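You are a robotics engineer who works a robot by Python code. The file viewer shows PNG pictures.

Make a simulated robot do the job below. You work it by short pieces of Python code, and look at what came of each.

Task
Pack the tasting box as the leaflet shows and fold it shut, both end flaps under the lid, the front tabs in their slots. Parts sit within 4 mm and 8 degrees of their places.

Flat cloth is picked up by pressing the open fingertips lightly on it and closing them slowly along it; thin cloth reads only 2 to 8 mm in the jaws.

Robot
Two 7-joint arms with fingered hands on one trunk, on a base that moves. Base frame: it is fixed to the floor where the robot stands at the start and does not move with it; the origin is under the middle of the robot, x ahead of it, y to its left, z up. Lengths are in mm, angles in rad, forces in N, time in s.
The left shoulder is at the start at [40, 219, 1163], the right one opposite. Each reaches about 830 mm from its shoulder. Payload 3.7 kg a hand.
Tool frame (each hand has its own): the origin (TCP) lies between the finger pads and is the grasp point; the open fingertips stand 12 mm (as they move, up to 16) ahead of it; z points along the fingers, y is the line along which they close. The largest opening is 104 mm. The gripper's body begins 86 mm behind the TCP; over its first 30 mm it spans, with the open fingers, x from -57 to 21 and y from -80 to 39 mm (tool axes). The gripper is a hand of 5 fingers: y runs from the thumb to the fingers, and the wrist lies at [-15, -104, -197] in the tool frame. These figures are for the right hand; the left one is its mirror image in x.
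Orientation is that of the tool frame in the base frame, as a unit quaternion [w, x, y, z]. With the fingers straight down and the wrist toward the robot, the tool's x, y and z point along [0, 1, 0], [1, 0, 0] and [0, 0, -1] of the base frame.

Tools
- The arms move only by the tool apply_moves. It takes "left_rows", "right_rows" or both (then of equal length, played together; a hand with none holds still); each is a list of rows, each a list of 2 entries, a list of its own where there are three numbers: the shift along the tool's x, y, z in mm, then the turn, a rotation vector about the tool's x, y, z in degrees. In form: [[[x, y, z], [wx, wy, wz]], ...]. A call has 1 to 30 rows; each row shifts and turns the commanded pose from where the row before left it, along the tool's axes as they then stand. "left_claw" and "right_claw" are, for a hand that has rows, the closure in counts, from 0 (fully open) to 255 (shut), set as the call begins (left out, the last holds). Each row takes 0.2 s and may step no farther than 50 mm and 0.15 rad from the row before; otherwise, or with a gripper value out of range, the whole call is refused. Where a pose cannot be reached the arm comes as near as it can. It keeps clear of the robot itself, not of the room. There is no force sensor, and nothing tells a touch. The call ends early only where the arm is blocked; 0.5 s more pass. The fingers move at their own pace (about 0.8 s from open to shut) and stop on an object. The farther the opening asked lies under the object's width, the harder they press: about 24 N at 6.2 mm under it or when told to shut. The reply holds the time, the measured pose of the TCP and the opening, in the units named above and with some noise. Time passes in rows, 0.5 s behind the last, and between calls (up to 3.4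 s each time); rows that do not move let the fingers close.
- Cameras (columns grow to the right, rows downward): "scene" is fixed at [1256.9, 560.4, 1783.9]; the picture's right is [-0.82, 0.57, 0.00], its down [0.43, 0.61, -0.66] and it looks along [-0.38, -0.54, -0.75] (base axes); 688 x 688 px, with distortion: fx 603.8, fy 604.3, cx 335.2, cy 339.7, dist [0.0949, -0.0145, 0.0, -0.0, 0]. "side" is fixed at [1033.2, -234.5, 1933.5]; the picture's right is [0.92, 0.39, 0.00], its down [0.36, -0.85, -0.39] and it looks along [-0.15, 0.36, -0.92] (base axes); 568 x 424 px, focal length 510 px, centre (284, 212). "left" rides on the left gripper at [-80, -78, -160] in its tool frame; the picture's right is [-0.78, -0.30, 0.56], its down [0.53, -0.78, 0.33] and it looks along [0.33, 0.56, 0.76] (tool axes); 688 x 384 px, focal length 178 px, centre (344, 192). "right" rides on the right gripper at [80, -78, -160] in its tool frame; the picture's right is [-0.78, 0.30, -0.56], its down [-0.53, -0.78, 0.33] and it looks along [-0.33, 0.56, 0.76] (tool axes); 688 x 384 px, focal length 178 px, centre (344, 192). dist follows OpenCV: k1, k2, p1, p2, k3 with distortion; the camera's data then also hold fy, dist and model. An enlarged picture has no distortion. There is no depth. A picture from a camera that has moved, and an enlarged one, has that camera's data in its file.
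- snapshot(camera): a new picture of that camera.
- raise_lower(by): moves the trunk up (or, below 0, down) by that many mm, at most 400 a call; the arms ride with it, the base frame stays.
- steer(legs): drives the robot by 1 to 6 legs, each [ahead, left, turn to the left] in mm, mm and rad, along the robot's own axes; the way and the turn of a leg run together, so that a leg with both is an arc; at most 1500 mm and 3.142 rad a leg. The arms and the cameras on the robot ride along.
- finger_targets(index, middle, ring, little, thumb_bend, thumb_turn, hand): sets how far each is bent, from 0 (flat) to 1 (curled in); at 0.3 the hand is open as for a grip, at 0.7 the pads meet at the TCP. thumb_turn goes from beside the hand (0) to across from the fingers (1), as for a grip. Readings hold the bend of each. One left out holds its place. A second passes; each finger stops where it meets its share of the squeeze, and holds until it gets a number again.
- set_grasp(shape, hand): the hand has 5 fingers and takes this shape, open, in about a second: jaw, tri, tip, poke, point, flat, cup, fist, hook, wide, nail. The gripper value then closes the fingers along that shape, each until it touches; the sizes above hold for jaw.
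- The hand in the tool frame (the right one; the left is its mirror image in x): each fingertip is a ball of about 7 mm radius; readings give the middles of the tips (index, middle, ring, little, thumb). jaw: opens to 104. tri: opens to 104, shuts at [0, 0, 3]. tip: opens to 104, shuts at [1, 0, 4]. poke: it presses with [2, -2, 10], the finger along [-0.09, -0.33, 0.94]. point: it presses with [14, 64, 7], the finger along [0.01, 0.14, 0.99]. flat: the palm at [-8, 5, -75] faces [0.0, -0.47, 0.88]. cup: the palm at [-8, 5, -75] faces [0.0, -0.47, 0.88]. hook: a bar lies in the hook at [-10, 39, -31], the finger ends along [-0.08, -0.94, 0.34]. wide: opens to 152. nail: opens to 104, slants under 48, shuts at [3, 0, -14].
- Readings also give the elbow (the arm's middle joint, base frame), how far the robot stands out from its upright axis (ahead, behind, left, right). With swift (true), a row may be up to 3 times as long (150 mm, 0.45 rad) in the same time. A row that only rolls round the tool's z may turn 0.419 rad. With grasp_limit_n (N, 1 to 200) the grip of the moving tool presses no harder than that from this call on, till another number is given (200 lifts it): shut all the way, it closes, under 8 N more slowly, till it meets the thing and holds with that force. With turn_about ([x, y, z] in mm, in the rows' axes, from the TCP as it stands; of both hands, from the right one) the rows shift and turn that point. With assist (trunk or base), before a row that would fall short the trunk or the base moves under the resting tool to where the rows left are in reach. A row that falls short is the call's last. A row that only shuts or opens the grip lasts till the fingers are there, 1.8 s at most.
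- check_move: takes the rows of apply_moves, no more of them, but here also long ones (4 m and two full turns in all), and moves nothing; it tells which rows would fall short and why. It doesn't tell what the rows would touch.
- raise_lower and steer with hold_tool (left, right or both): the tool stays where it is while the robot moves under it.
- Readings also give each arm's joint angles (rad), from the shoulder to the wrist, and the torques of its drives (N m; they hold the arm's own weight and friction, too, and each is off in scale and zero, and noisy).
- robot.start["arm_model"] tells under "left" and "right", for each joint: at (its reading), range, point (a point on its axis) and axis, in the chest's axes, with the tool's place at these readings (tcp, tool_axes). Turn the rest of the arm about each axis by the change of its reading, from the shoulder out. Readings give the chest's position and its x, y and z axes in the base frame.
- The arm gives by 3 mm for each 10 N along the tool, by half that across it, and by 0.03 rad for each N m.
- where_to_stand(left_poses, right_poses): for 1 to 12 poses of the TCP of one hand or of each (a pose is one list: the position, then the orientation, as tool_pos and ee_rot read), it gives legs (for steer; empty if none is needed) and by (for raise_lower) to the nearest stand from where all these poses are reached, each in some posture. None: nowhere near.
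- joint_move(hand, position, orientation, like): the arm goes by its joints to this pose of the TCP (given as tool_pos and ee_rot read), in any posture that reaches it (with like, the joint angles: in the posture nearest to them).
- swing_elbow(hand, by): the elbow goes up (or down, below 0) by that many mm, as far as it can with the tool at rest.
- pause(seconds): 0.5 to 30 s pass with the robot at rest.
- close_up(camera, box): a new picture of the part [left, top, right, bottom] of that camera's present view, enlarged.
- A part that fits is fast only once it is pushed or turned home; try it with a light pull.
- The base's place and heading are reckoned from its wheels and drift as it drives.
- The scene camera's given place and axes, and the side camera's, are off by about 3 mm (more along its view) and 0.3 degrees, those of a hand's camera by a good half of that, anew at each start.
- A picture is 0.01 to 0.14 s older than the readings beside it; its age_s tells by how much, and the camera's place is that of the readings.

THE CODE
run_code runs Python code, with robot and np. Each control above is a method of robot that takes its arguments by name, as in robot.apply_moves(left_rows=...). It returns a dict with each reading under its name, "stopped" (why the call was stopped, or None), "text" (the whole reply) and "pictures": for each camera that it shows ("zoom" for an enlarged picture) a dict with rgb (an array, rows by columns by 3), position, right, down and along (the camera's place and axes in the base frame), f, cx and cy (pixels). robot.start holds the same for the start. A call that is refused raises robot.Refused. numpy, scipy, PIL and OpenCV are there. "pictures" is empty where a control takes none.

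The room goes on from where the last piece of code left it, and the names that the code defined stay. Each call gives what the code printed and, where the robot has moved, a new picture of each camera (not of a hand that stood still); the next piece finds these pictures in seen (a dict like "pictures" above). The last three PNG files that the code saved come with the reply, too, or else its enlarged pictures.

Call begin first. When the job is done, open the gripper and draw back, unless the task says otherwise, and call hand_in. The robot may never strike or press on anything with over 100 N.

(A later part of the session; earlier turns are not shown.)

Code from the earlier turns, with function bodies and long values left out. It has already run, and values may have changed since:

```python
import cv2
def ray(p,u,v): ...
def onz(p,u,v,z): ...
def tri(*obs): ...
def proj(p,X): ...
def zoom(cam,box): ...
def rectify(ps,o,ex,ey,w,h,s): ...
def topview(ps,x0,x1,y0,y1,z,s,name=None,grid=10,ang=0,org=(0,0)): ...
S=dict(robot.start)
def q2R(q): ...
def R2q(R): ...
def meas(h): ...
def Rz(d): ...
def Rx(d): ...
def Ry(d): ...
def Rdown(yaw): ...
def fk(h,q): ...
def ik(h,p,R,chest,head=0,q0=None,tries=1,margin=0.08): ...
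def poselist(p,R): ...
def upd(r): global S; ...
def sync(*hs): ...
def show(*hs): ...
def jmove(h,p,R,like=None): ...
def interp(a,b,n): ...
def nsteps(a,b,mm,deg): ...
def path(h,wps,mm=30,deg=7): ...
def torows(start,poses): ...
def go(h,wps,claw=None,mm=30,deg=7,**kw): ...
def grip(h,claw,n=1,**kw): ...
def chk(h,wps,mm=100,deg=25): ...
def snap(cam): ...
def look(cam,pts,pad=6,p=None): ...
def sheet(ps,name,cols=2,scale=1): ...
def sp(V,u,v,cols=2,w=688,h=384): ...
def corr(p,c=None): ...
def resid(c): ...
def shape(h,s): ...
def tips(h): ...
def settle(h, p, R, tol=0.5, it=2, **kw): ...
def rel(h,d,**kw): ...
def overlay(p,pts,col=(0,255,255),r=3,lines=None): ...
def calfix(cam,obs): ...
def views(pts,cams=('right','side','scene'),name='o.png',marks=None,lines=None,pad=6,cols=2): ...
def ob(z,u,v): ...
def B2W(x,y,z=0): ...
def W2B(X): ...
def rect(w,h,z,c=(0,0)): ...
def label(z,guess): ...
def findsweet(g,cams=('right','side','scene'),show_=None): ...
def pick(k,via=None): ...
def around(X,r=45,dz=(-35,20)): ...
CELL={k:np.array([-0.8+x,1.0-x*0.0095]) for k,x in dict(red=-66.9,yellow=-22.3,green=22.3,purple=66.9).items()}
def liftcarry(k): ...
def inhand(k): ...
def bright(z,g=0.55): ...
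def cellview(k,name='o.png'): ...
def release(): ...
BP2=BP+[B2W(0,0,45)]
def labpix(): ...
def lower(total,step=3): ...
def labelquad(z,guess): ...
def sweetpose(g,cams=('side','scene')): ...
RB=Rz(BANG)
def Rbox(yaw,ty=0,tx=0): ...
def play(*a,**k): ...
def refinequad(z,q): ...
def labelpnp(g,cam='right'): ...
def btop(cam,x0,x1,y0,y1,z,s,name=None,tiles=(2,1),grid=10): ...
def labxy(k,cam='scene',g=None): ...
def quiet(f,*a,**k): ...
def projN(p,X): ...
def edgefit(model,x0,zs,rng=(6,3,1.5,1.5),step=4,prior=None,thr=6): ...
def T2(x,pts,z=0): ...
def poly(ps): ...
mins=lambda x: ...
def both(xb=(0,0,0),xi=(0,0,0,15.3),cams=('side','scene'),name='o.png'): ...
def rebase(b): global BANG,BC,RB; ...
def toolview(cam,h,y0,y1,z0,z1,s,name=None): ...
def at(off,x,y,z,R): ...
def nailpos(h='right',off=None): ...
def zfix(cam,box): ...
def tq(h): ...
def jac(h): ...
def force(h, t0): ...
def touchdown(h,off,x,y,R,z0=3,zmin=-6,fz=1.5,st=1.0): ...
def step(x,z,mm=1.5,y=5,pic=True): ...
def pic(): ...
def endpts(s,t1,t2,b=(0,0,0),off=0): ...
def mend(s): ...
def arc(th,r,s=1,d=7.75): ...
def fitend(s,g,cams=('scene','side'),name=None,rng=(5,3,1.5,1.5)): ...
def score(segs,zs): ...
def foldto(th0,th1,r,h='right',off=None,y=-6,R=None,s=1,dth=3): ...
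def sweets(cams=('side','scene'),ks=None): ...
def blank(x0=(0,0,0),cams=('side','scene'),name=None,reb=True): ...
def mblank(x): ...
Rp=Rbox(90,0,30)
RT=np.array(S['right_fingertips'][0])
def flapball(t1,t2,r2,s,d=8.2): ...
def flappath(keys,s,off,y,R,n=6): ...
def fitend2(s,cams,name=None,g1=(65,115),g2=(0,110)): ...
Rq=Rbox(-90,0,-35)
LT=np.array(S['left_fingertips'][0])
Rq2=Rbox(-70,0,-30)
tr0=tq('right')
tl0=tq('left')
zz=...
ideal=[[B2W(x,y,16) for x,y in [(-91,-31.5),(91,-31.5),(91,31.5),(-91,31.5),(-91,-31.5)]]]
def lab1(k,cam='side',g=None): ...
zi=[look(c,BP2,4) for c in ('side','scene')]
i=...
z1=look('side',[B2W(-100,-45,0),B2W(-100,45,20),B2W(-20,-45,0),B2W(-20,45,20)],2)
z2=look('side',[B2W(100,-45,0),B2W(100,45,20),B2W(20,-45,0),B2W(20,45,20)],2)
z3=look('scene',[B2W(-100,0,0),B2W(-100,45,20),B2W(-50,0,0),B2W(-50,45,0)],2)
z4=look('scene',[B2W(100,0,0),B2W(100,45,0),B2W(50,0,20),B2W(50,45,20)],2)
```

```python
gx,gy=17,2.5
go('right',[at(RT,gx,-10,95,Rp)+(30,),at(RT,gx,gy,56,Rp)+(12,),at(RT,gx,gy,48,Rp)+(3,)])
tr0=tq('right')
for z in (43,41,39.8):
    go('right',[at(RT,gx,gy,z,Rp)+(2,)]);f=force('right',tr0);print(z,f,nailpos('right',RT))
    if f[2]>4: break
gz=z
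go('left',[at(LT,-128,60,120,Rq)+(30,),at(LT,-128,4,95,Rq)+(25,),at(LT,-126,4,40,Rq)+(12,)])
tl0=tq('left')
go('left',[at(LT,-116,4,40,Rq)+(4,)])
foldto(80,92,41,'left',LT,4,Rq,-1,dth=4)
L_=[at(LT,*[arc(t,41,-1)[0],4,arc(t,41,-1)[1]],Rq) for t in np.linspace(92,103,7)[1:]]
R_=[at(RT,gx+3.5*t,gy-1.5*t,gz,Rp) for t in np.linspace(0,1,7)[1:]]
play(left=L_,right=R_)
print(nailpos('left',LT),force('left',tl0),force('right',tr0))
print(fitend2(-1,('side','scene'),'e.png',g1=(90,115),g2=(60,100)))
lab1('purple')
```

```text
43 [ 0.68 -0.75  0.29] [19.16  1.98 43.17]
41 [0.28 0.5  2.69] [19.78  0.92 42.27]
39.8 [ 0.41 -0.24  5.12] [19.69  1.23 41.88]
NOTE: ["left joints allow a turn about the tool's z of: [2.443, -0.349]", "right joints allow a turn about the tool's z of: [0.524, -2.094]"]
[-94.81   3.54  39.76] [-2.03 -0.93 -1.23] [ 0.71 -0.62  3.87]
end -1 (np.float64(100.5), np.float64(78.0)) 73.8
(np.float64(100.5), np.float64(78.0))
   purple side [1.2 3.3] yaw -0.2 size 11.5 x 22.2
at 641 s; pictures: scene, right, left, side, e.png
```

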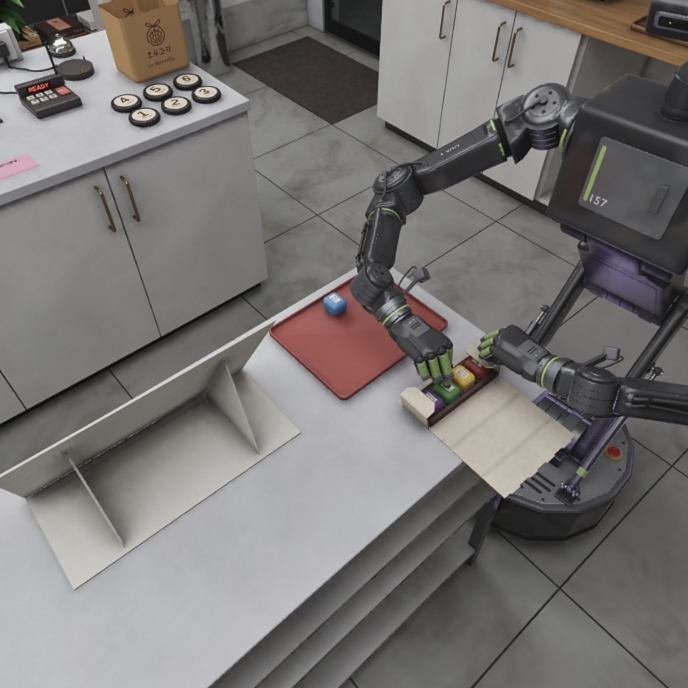

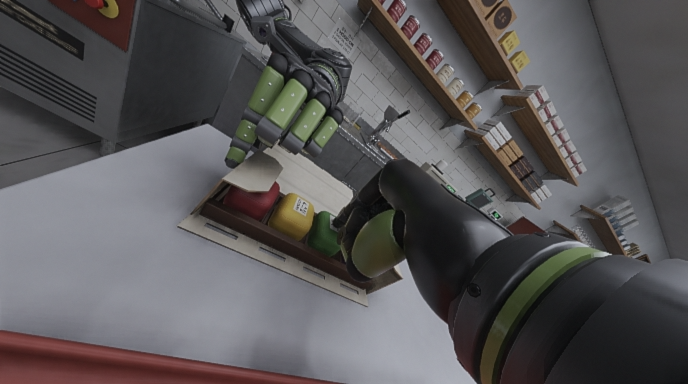

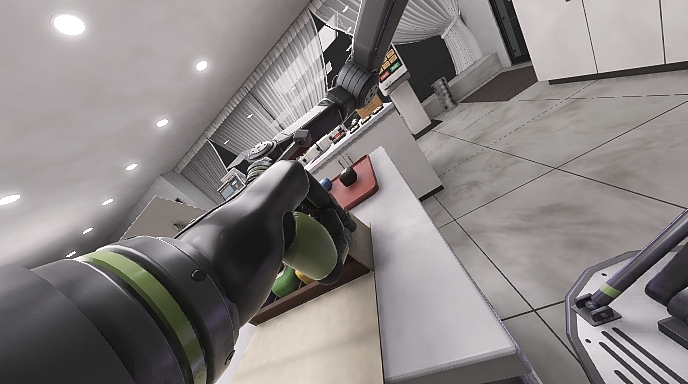

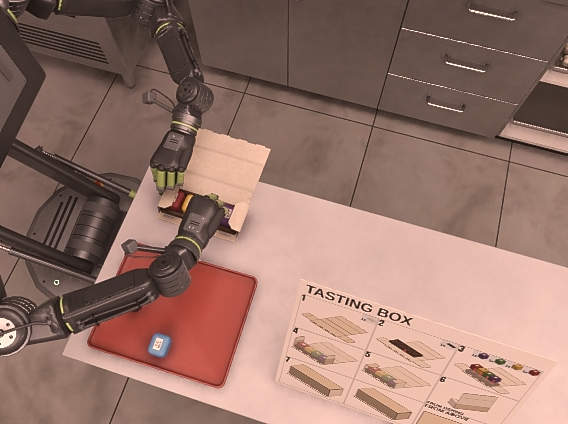

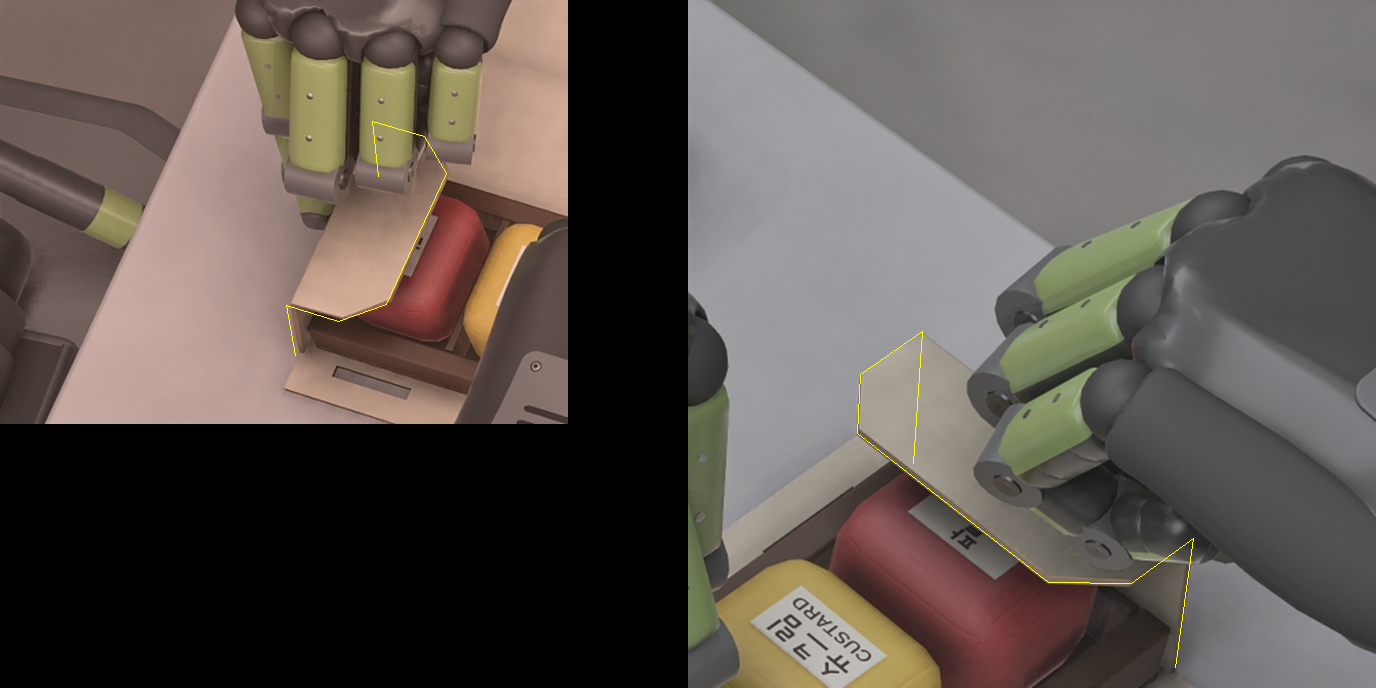

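```python
foldto(103,76,41,'left',LT,4,Rq,-1,dth=6)
go('left',[at(LT,-126,4,42,Rq)+(8,),at(LT,-128,4,100,Rq)+(20,),at(LT,-110,130,150,Rq)+(35,)])
go('right',[at(RT,gx+3.5,gy-1.5,48,Rp)+(3,),at(RT,20,-10,90,Rp)+(15,),at(RT,-60,-130,150,Rp)+(30,)])
def insfit(x0=(0,0.5,0,16.1),name=None):
    zi=[look(c,BP2,4) for c in ('side','scene')];o=[]
    for dx in (-1.5,0,1.5):
        i,e2=edgefit(mins,np.array(x0)+[dx,0,0,0],zi,rng=(1.5,1.2,1.0),prior=(5,5,3,1));o.append((e2,list(i)))
    print('insert',[(e,np.round(i,2)) for e,i in o]);i=np.array(max(o)[1])
    if name: sheet([overlay(bright(z,.7),[],lines=[list(s) for s in mins(i)]) for z in zi],name)
    return i
blank()
for k in CELL: lab1(k)
insfit(name='b.png')
print(fitend2(-1,('side','scene'),None,g1=(65,100),g2=(60,100)),fitend2(1,('side','scene'),None,g1=(65,100),g2=(60,100)))
```

```text
blank [1.43 0.82 0.08] 0.99
box frame [678.7  109.27 852.  ] 4.849107287221216
   red side [1.5 1. ] yaw 0.0 size 13.9 x 22.0
   yellow side [0.3 0.3] yaw -0.7 size 13.9 x 22.0
   green side [-1.1  3.4] yaw 1.2 size 14.0 x 22.0
   purple side [-1.7  2.4] yaw 0.2 size 13.9 x 22.1
insert [(0.9, array([ 0.46,  1.33,  0.12, 16.3 ])), (0.9, array([ 0.45,  1.33,  0.12, 16.33])), (0.93, array([ 0.51,  1.32,  0.11, 16.3 ]))]
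end -1 (np.float64(80.0), np.float64(78.0)) 87.9
end 1 (np.float64(75.5), np.float64(84.0)) 89.7
(np.float64(80.0), np.float64(78.0)) (np.float64(75.5), np.float64(84.0))
at 649 s; pictures: scene, right, left, side, b.png
```

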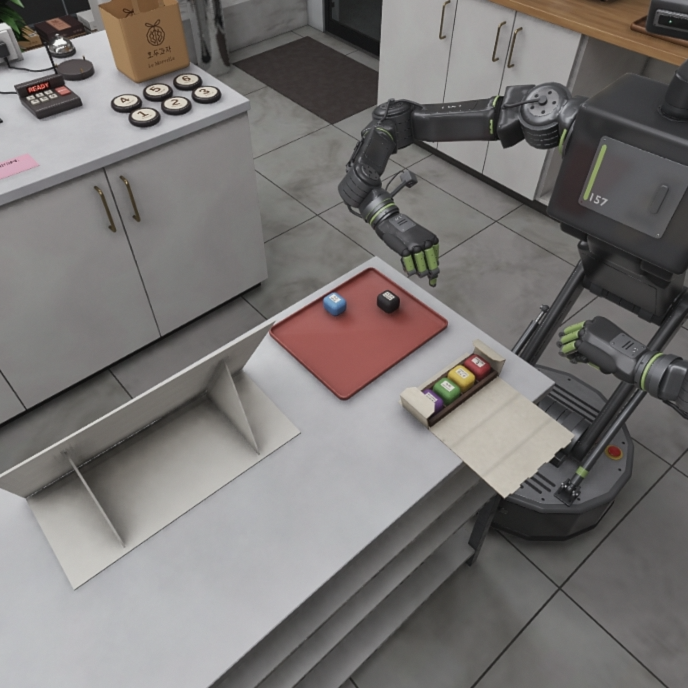

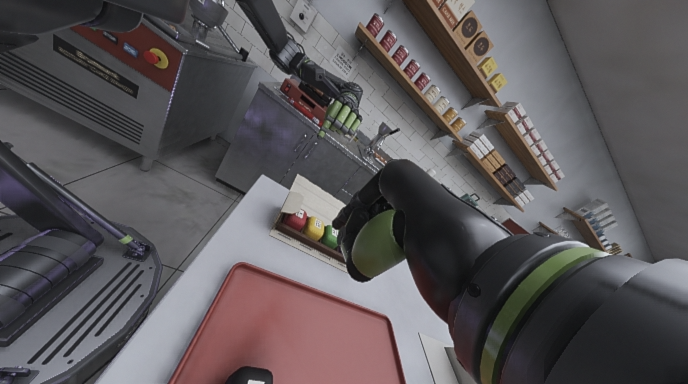

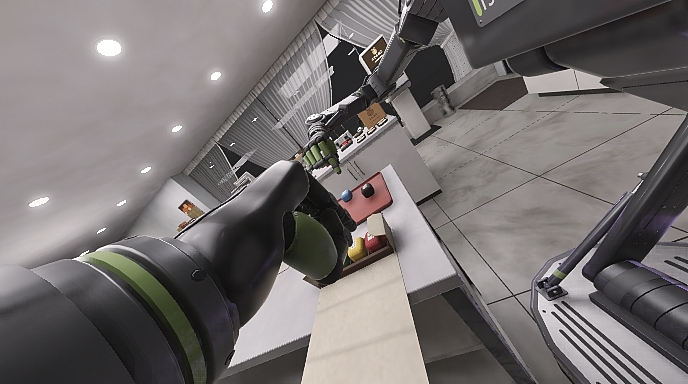

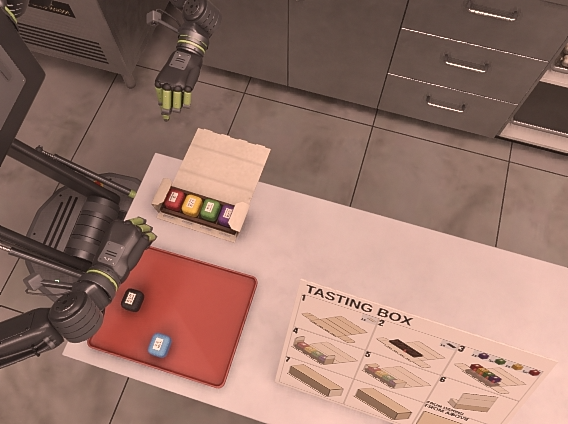

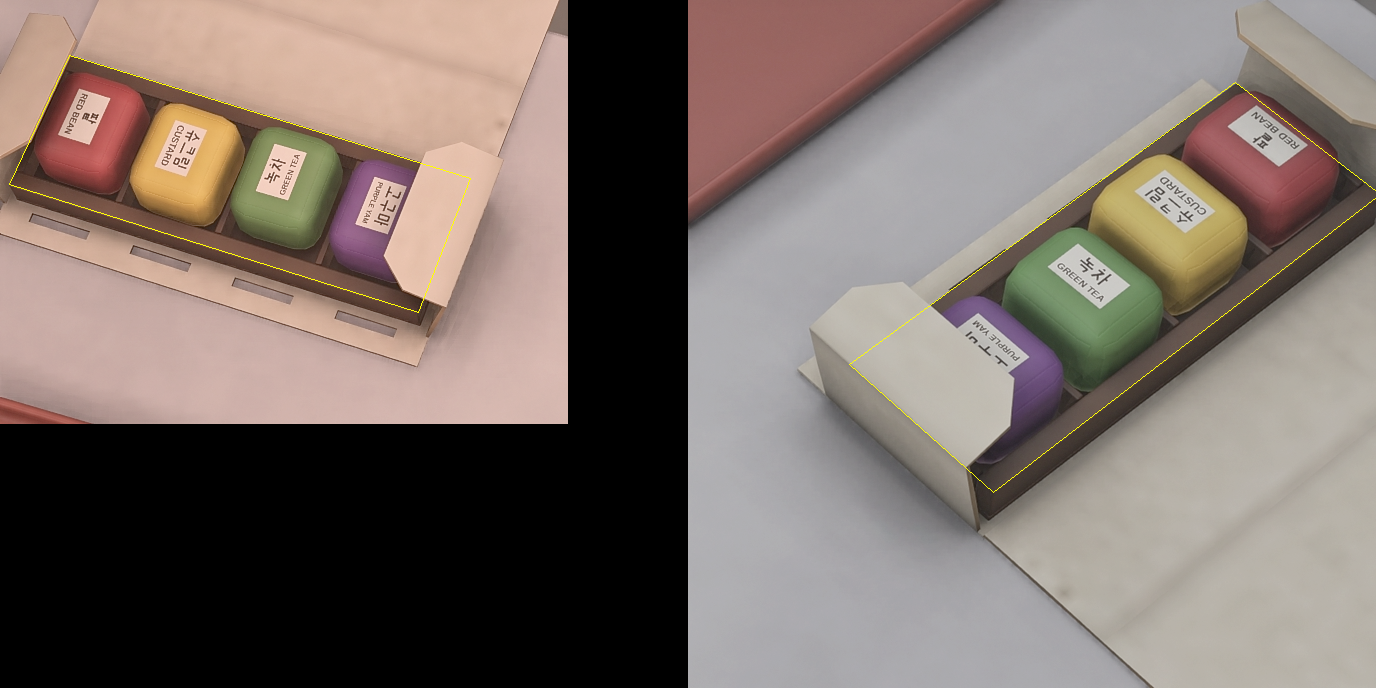

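```python
go('left',[at(LT,-60,85,60,Rq)+(25,)])
zl,tl0=touchdown('left',LT,-60,85,Rq,z0=12,zmin=2,fz=5,st=1.3)
gx,gy=19,8
go('right',[at(RT,gx,-10,95,Rp)+(30,),at(RT,gx,gy,56,Rp)+(12,),at(RT,gx,gy,48,Rp)+(3,)])
tr0=tq('right')
for z in (43,41.7,40.7):
    go('right',[at(RT,gx,gy,z,Rp)+(2,)]);f=force('right',tr0);print(z,f,nailpos('right',RT))
    if f[2]>2.3: break
gz=z
lab1('red','scene');lab1('yellow','scene')
for dy in (-1.5,-3):
    go('right',[at(RT,gx,gy+dy,gz,Rp)+(1,)]);print(dy,force('right',tr0));lab1('red','scene');lab1('yellow','scene')
```

```text
touch at 1.5999999999999985 [-58.62  84.17   4.85] [-0.17  1.23  5.63]
43 [ 0.03  0.27 -0.01] [20.    7.76 43.77]
41.7 [-0.02 -0.51  1.03] [21.03  6.87 42.07]
40.7 [0.51 0.21 1.8 ] [19.96  8.47 41.87]
   red scene [1.6 1.2] yaw 0.1 size 13.9 x 21.9
   yellow scene [0.4 0.4] yaw -0.8 size 14.0 x 21.9
-1.5 [0.32 0.45 2.12]
   red scene [1.6 1.1] yaw 0.1 size 13.9 x 22.0
   yellow scene [0.4 0.3] yaw -0.8 size 14.0 x 21.9
-3 [0.5  1.55 0.42]
   red scene [1.6 1.1] yaw 0.1 size 13.9 x 22.0
   yellow scene [0.4 0.2] yaw -0.9 size 14.0 x 21.9
at 663 s; pictures: scene, right, left, side, 1632_zoom.png, 1635_zoom.png, 1637_zoom.png
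```

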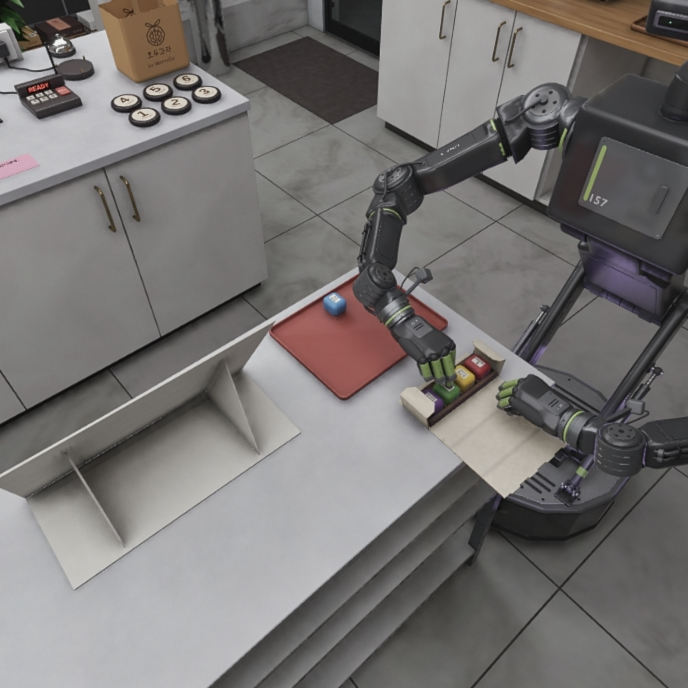

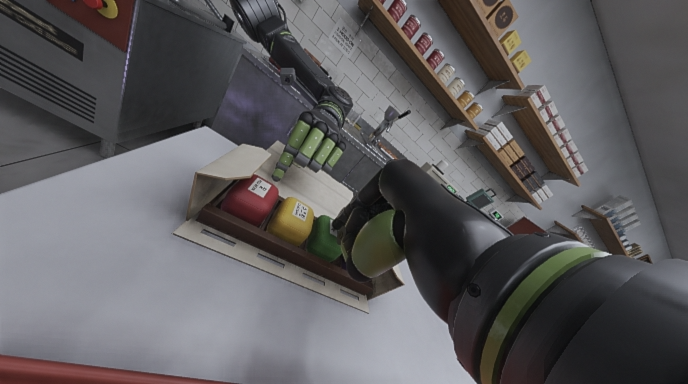

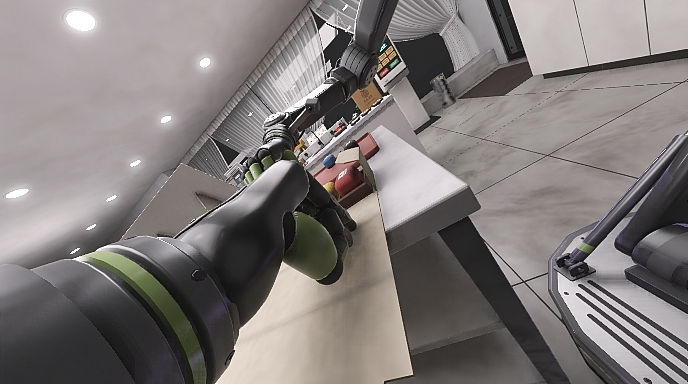

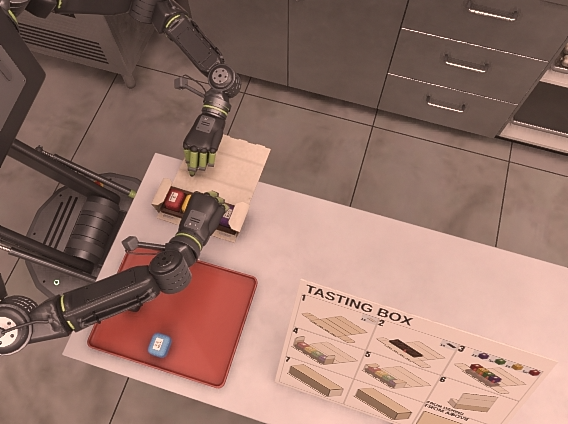

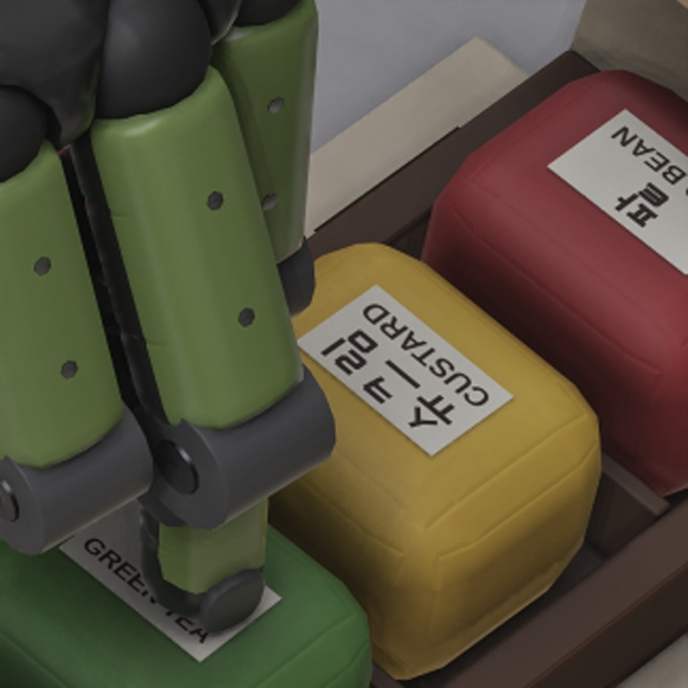

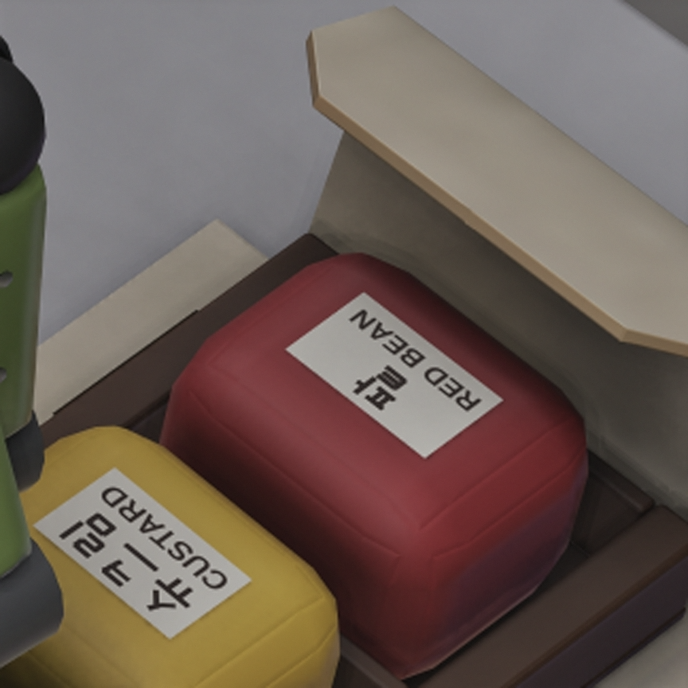

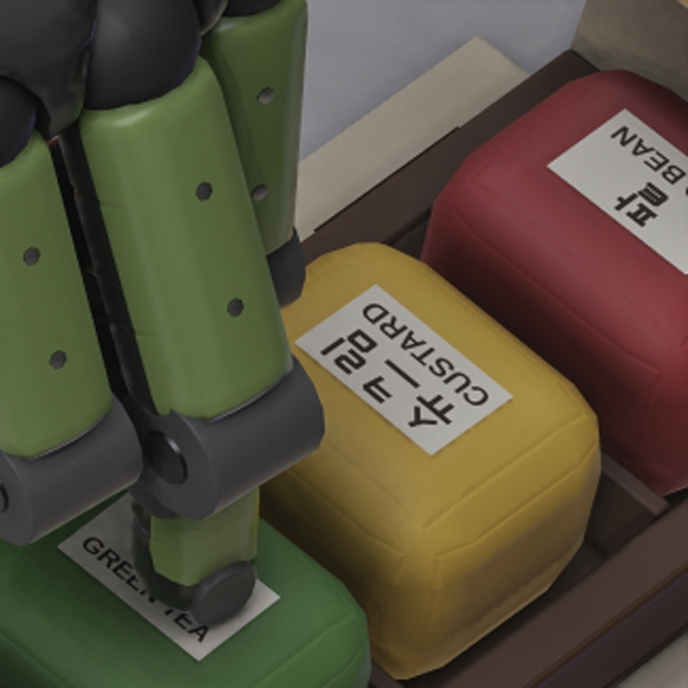

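```python
for dy,z in ((-4,39.2),(-5.3,38.9),(-6.5,38.8)):
    go('right',[at(RT,gx,gy+dy,z,Rp)+(1,)]);print(dy,force('right',tr0));lab1('red','scene');y_=lab1('yellow','scene')
    if y_[1]<-0.5: break
gy2=gy+dy
V=views([B2W(-10,-35,10),B2W(-10,35,50),B2W(70,-35,10),B2W(70,35,50),B2W(70,35,0)],cams=('right','scene'))
```

```text
-4 [-0.11  0.73  2.85]
   red scene [1.7 1.1] yaw 0.1 size 13.9 x 21.9
   yellow scene [0.5 0.3] yaw -0.8 size 14.0 x 21.9
-5.3 [-0.32  0.86  4.78]
   red scene [1.6 0.9] yaw 0.1 size 13.9 x 22.0
   yellow scene [0.5 0.1] yaw -0.8 size 14.0 x 21.9
-6.5 [0.27 2.06 4.57]
   red scene [1.6 0.9] yaw 0.1 size 13.9 x 22.0
   yellow scene [0.4 0. ] yaw -0.8 size 14.0 x 21.9
at 666 s; pictures: scene, right, side, o.png
```

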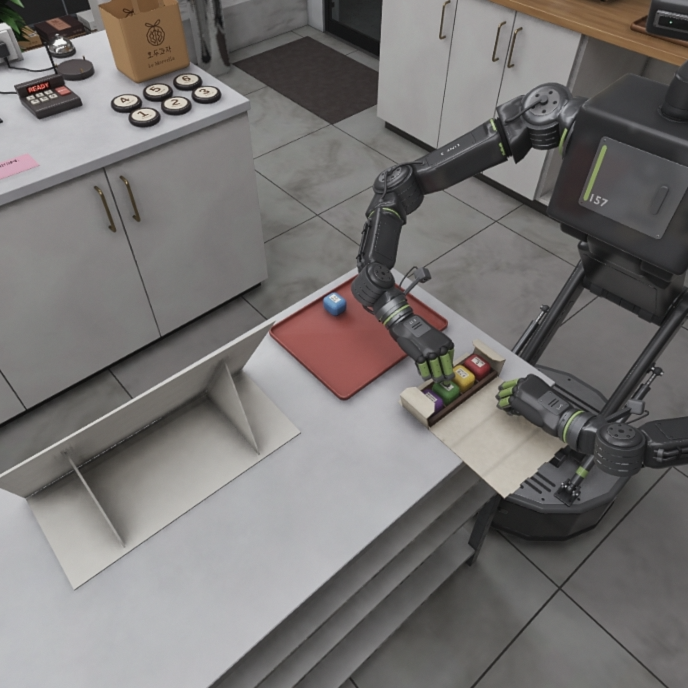

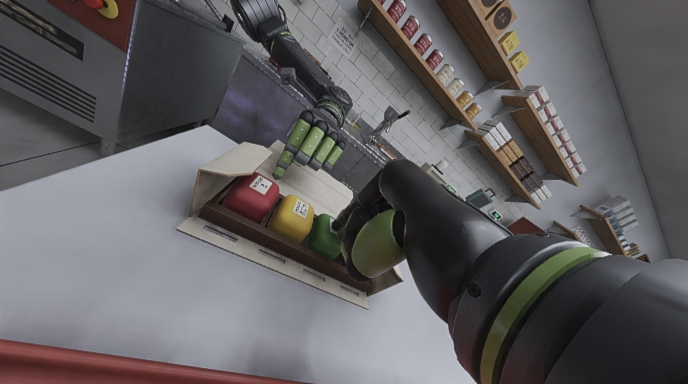

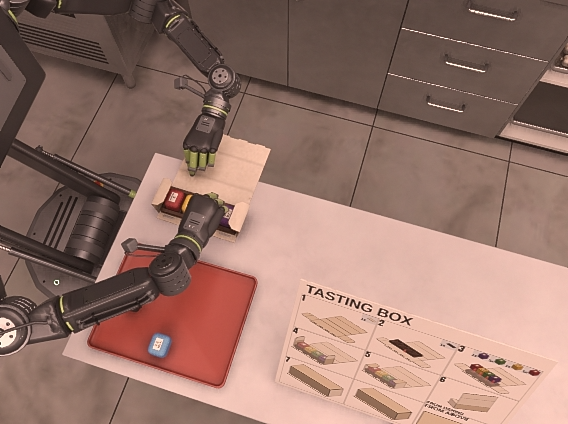

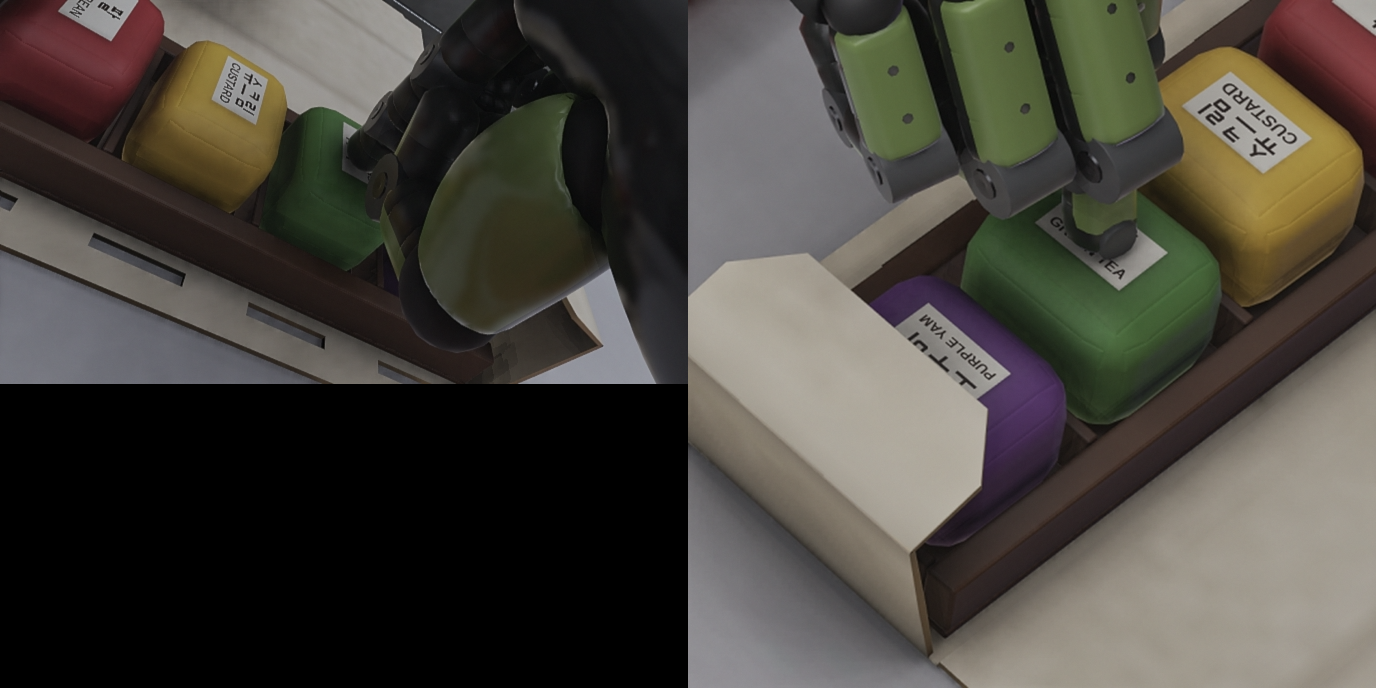

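```python
for dy,z in ((-7.7,38.8),(-8.9,38.8),(-10,38.8)):
    go('right',[at(RT,gx,gy+dy,z,Rp)+(1,)]);print(dy,force('right',tr0));lab1('red','scene');y_=lab1('yellow','scene')
    if y_[1]<-0.6: break
gy2=gy+dy
V=views([B2W(-10,-35,10),B2W(-10,35,50),B2W(70,-35,10),B2W(70,35,50),B2W(70,35,0)],cams=('right','scene'))
```

```text
-7.7 [-0.61  0.99  4.4 ]
   red scene [1.7 0.9] yaw 0.1 size 13.9 x 22.0
   yellow scene [0.5 0.1] yaw -0.7 size 14.0 x 21.9
-8.9 [0.41 1.66 3.33]
   red scene [1.7 0.9] yaw 0.1 size 13.9 x 22.0
   yellow scene [0.5 0. ] yaw -0.9 size 14.0 x 21.9
-10 [0.16 1.54 3.4 ]
   red scene [1.7 0.8] yaw 0.1 size 13.9 x 21.9
   yellow scene [0.5 0. ] yaw -0.8 size 14.0 x 21.9
at 668 s; pictures: scene, right, side, o.png
```

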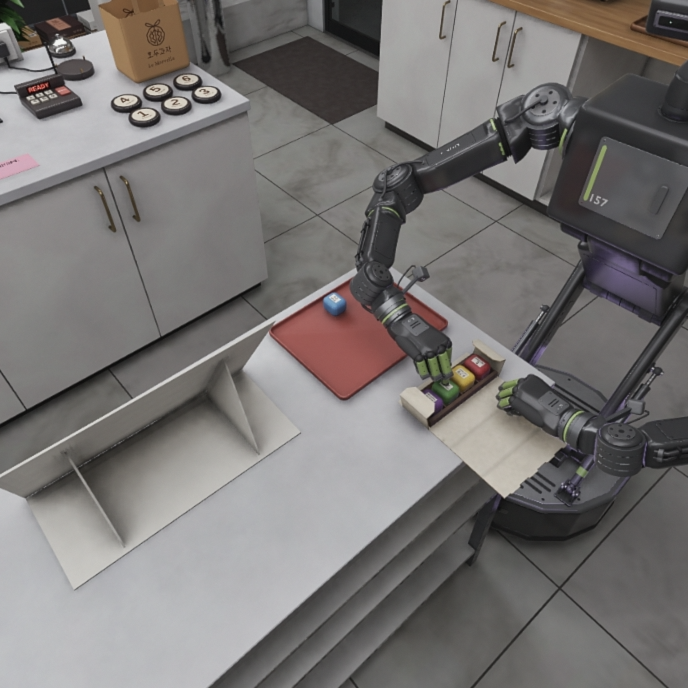

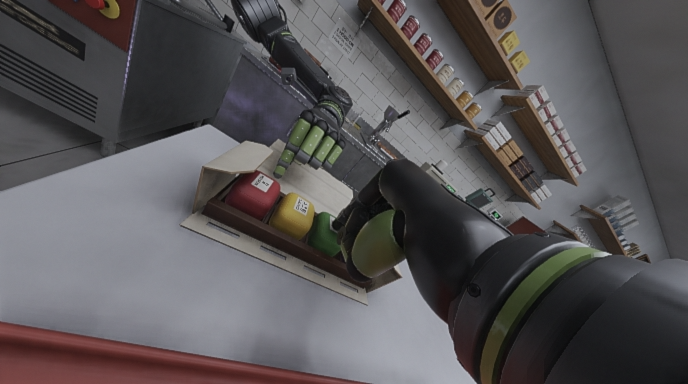

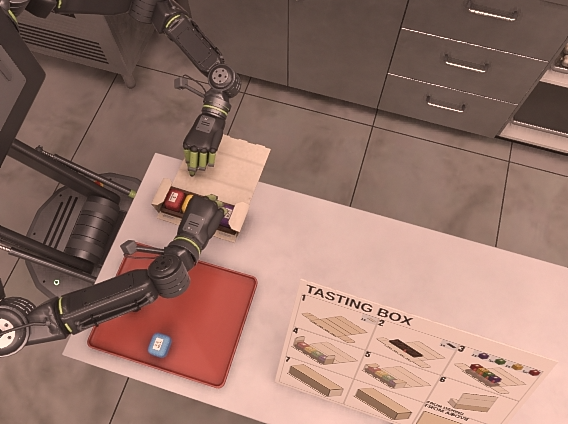

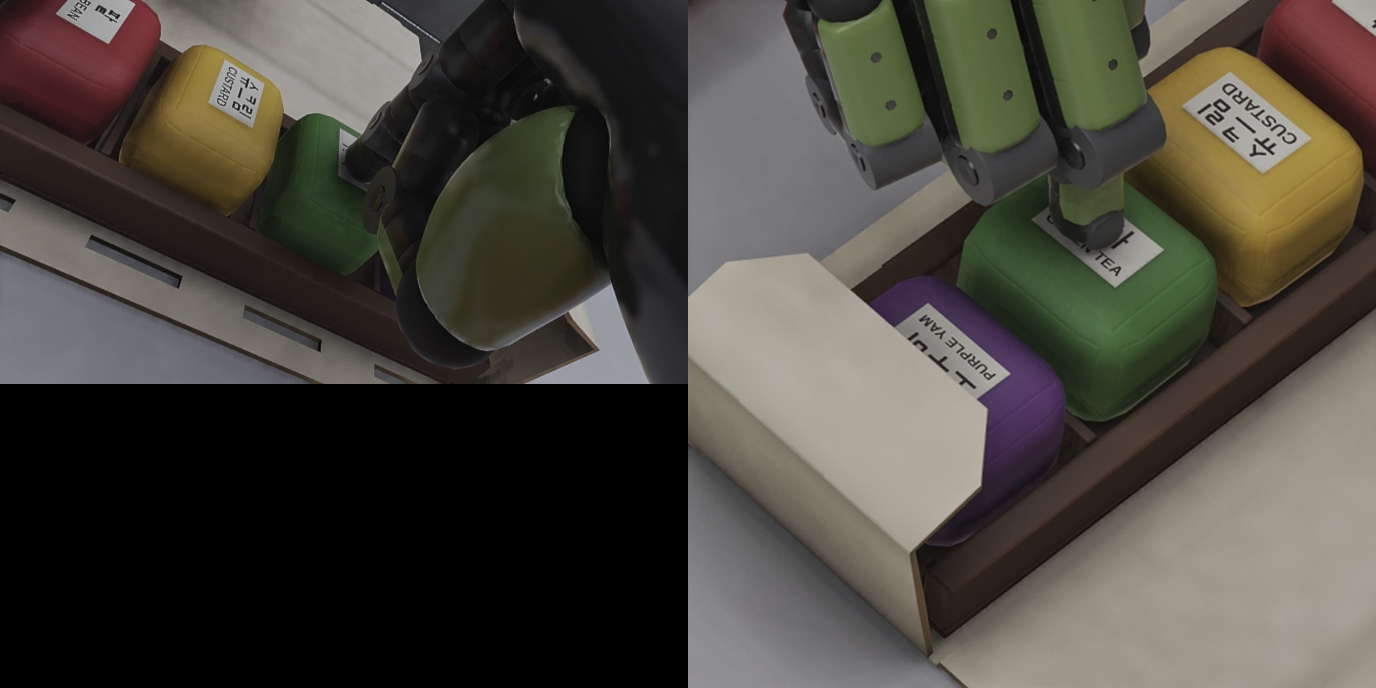

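```python
go('right',[at(RT,gx,gy2,41,Rp)+(1,),at(RT,gx,gy2,48,Rp)+(3,),at(RT,20,-10,90,Rp)+(15,),at(RT,-40,-110,120,Rp)+(30,)])
for k in CELL: lab1(k)
insfit((0.5,1.2,0,16.2),name='b.png')
```

```text
red side [1.6 0.6] yaw 0.1 size 13.9 x 22.0
   yellow side [ 0.4 -0.1] yaw -0.7 size 13.9 x 22.0
   green side [-1.1  0.6] yaw 1.1 size 14.0 x 22.0
   purple side [-1.5  2. ] yaw 0.1 size 13.9 x 22.1
insert [(0.92, array([ 0.56,  0.97,  0.09, 16.32])), (0.92, array([ 0.61,  0.99,  0.1 , 16.34])), (0.94, array([ 0.67,  0.98,  0.1 , 16.31]))]
at 671 s; pictures: scene, right, side, b.png
```

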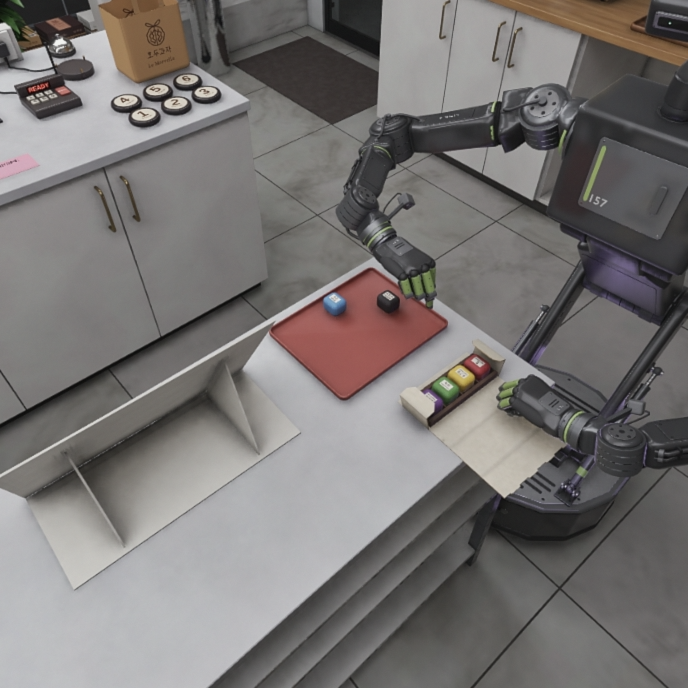

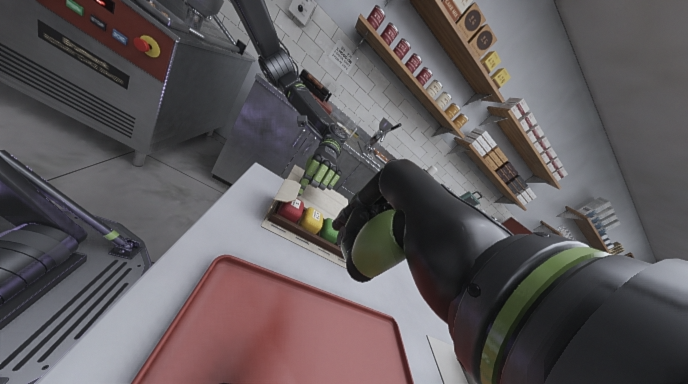

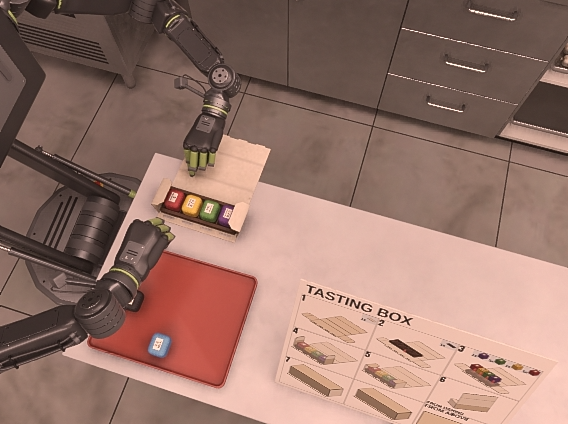

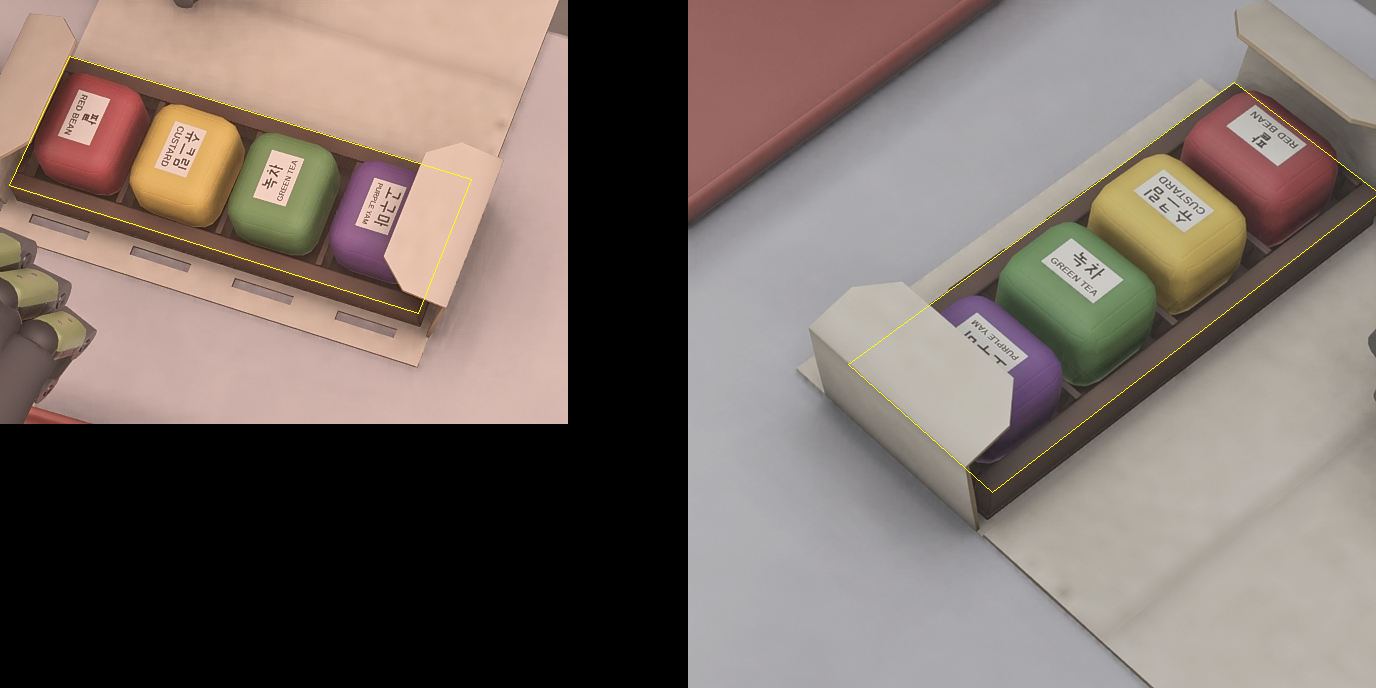

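```python
go('left',[at(LT,-60,85,12,Rq)+(3,),at(LT,-60,90,60,Rq)+(15,),at(LT,-110,230,150,Rq)+(35,)])
go('right',[at(RT,-60,-190,190,Rp)+(30,)])
blank()
for k in CELL: lab1(k)
shape('left','flat');shape('right','flat');upd(robot.pause(seconds=1))
print(S['left_fingertips'],S['right_fingertips']);print({k:v for k,v in S.items() if 'chest' in k or 'bend' in k or 'finger' in k})
show('left');show('right')
def handview(h,cams=('side','scene'),name='o.png'):
    p,R=meas(h);sg=-1 if h=='left' else 1
    return views([p+R@np.array([sg*a,b,c]) for a in(-70,70) for b in(-100,120) for c in(-190,0)],cams=cams,name=name,marks=list(tips(h)))
handview('left');handview('right',name='o2.png')
```

```text
blank [ 0.18 -0.2   0.05] 0.96
box frame [678.9  109.08 852.  ] 4.896497934890333
   red side [1.4 0.8] yaw 0.0 size 13.9 x 22.0
   yellow side [0.2 0.1] yaw -0.8 size 13.9 x 22.0
   green side [-1.3  0.7] yaw 1.1 size 14.0 x 22.0
   purple side [-1.7  2.1] yaw 0.1 size 13.9 x 22.1
[[-11.3, 96.3, -23.8], [10.8, 106.8, -19.4], [33.3, 96.5, -24.5], [55.4, 74.6, -35.9], [-40.7, 57.0, -47.0]] [[11.8, 93.2, -21.7], [-11.5, 105.9, -19.7], [-31.9, 97.0, -23.7], [-55.0, 75.4, -37.2], [39.5, 57.0, -47.4]]
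{'left_bend': [0.01, 0.0, 0.0, 0.0, 0.32, 0.0], 'left_fingertips': [[-11.3, 96.3, -23.8], [10.8, 106.8, -19.4], [33.3, 96.5, -24.5], [55.4, 74.6, -35.9], [-40.7, 57.0, -47.0]], 'right_bend': [0.01, 0.0, 0.0, 0.0, 0.32, 0.0], 'right_fingertips': [[11.8, 93.2, -21.7], [-11.5, 105.9, -19.7], [-31.9, 97.0, -23.7], [-55.0, 75.4, -37.2], [39.5, 57.0, -47.4]], 'chest position': [188.3, 70.1, 1163.6], 'chest axes': [[0.9846, 0.1749, -0.0015], [-0.1749, 0.9846, 0.0002], [0.0015, 0.0001, 1.0]]}
left [ 554.1  328.8 1002.4] err [ 1.9 -2.6 -1.2] [0.2 0.  0. ] w 96.0 q [0.916, 1.117, -0.89, 1.679, 2.51, -1.267, -1.356] el [267.3, 589.4, 1079.5]
right [ 638.3  -89.5 1042.3] err [ 0.8 -1.6 -1.4] [ 0.1  0.3 -0.2] w 0.0 q [0.948, 1.258, -0.805, 1.73, 2.473, -1.215, -1.183] el [414.2, -414.0, 1107.6]
at 679 s; pictures: scene, right, left, side, o.png, o2.png
```

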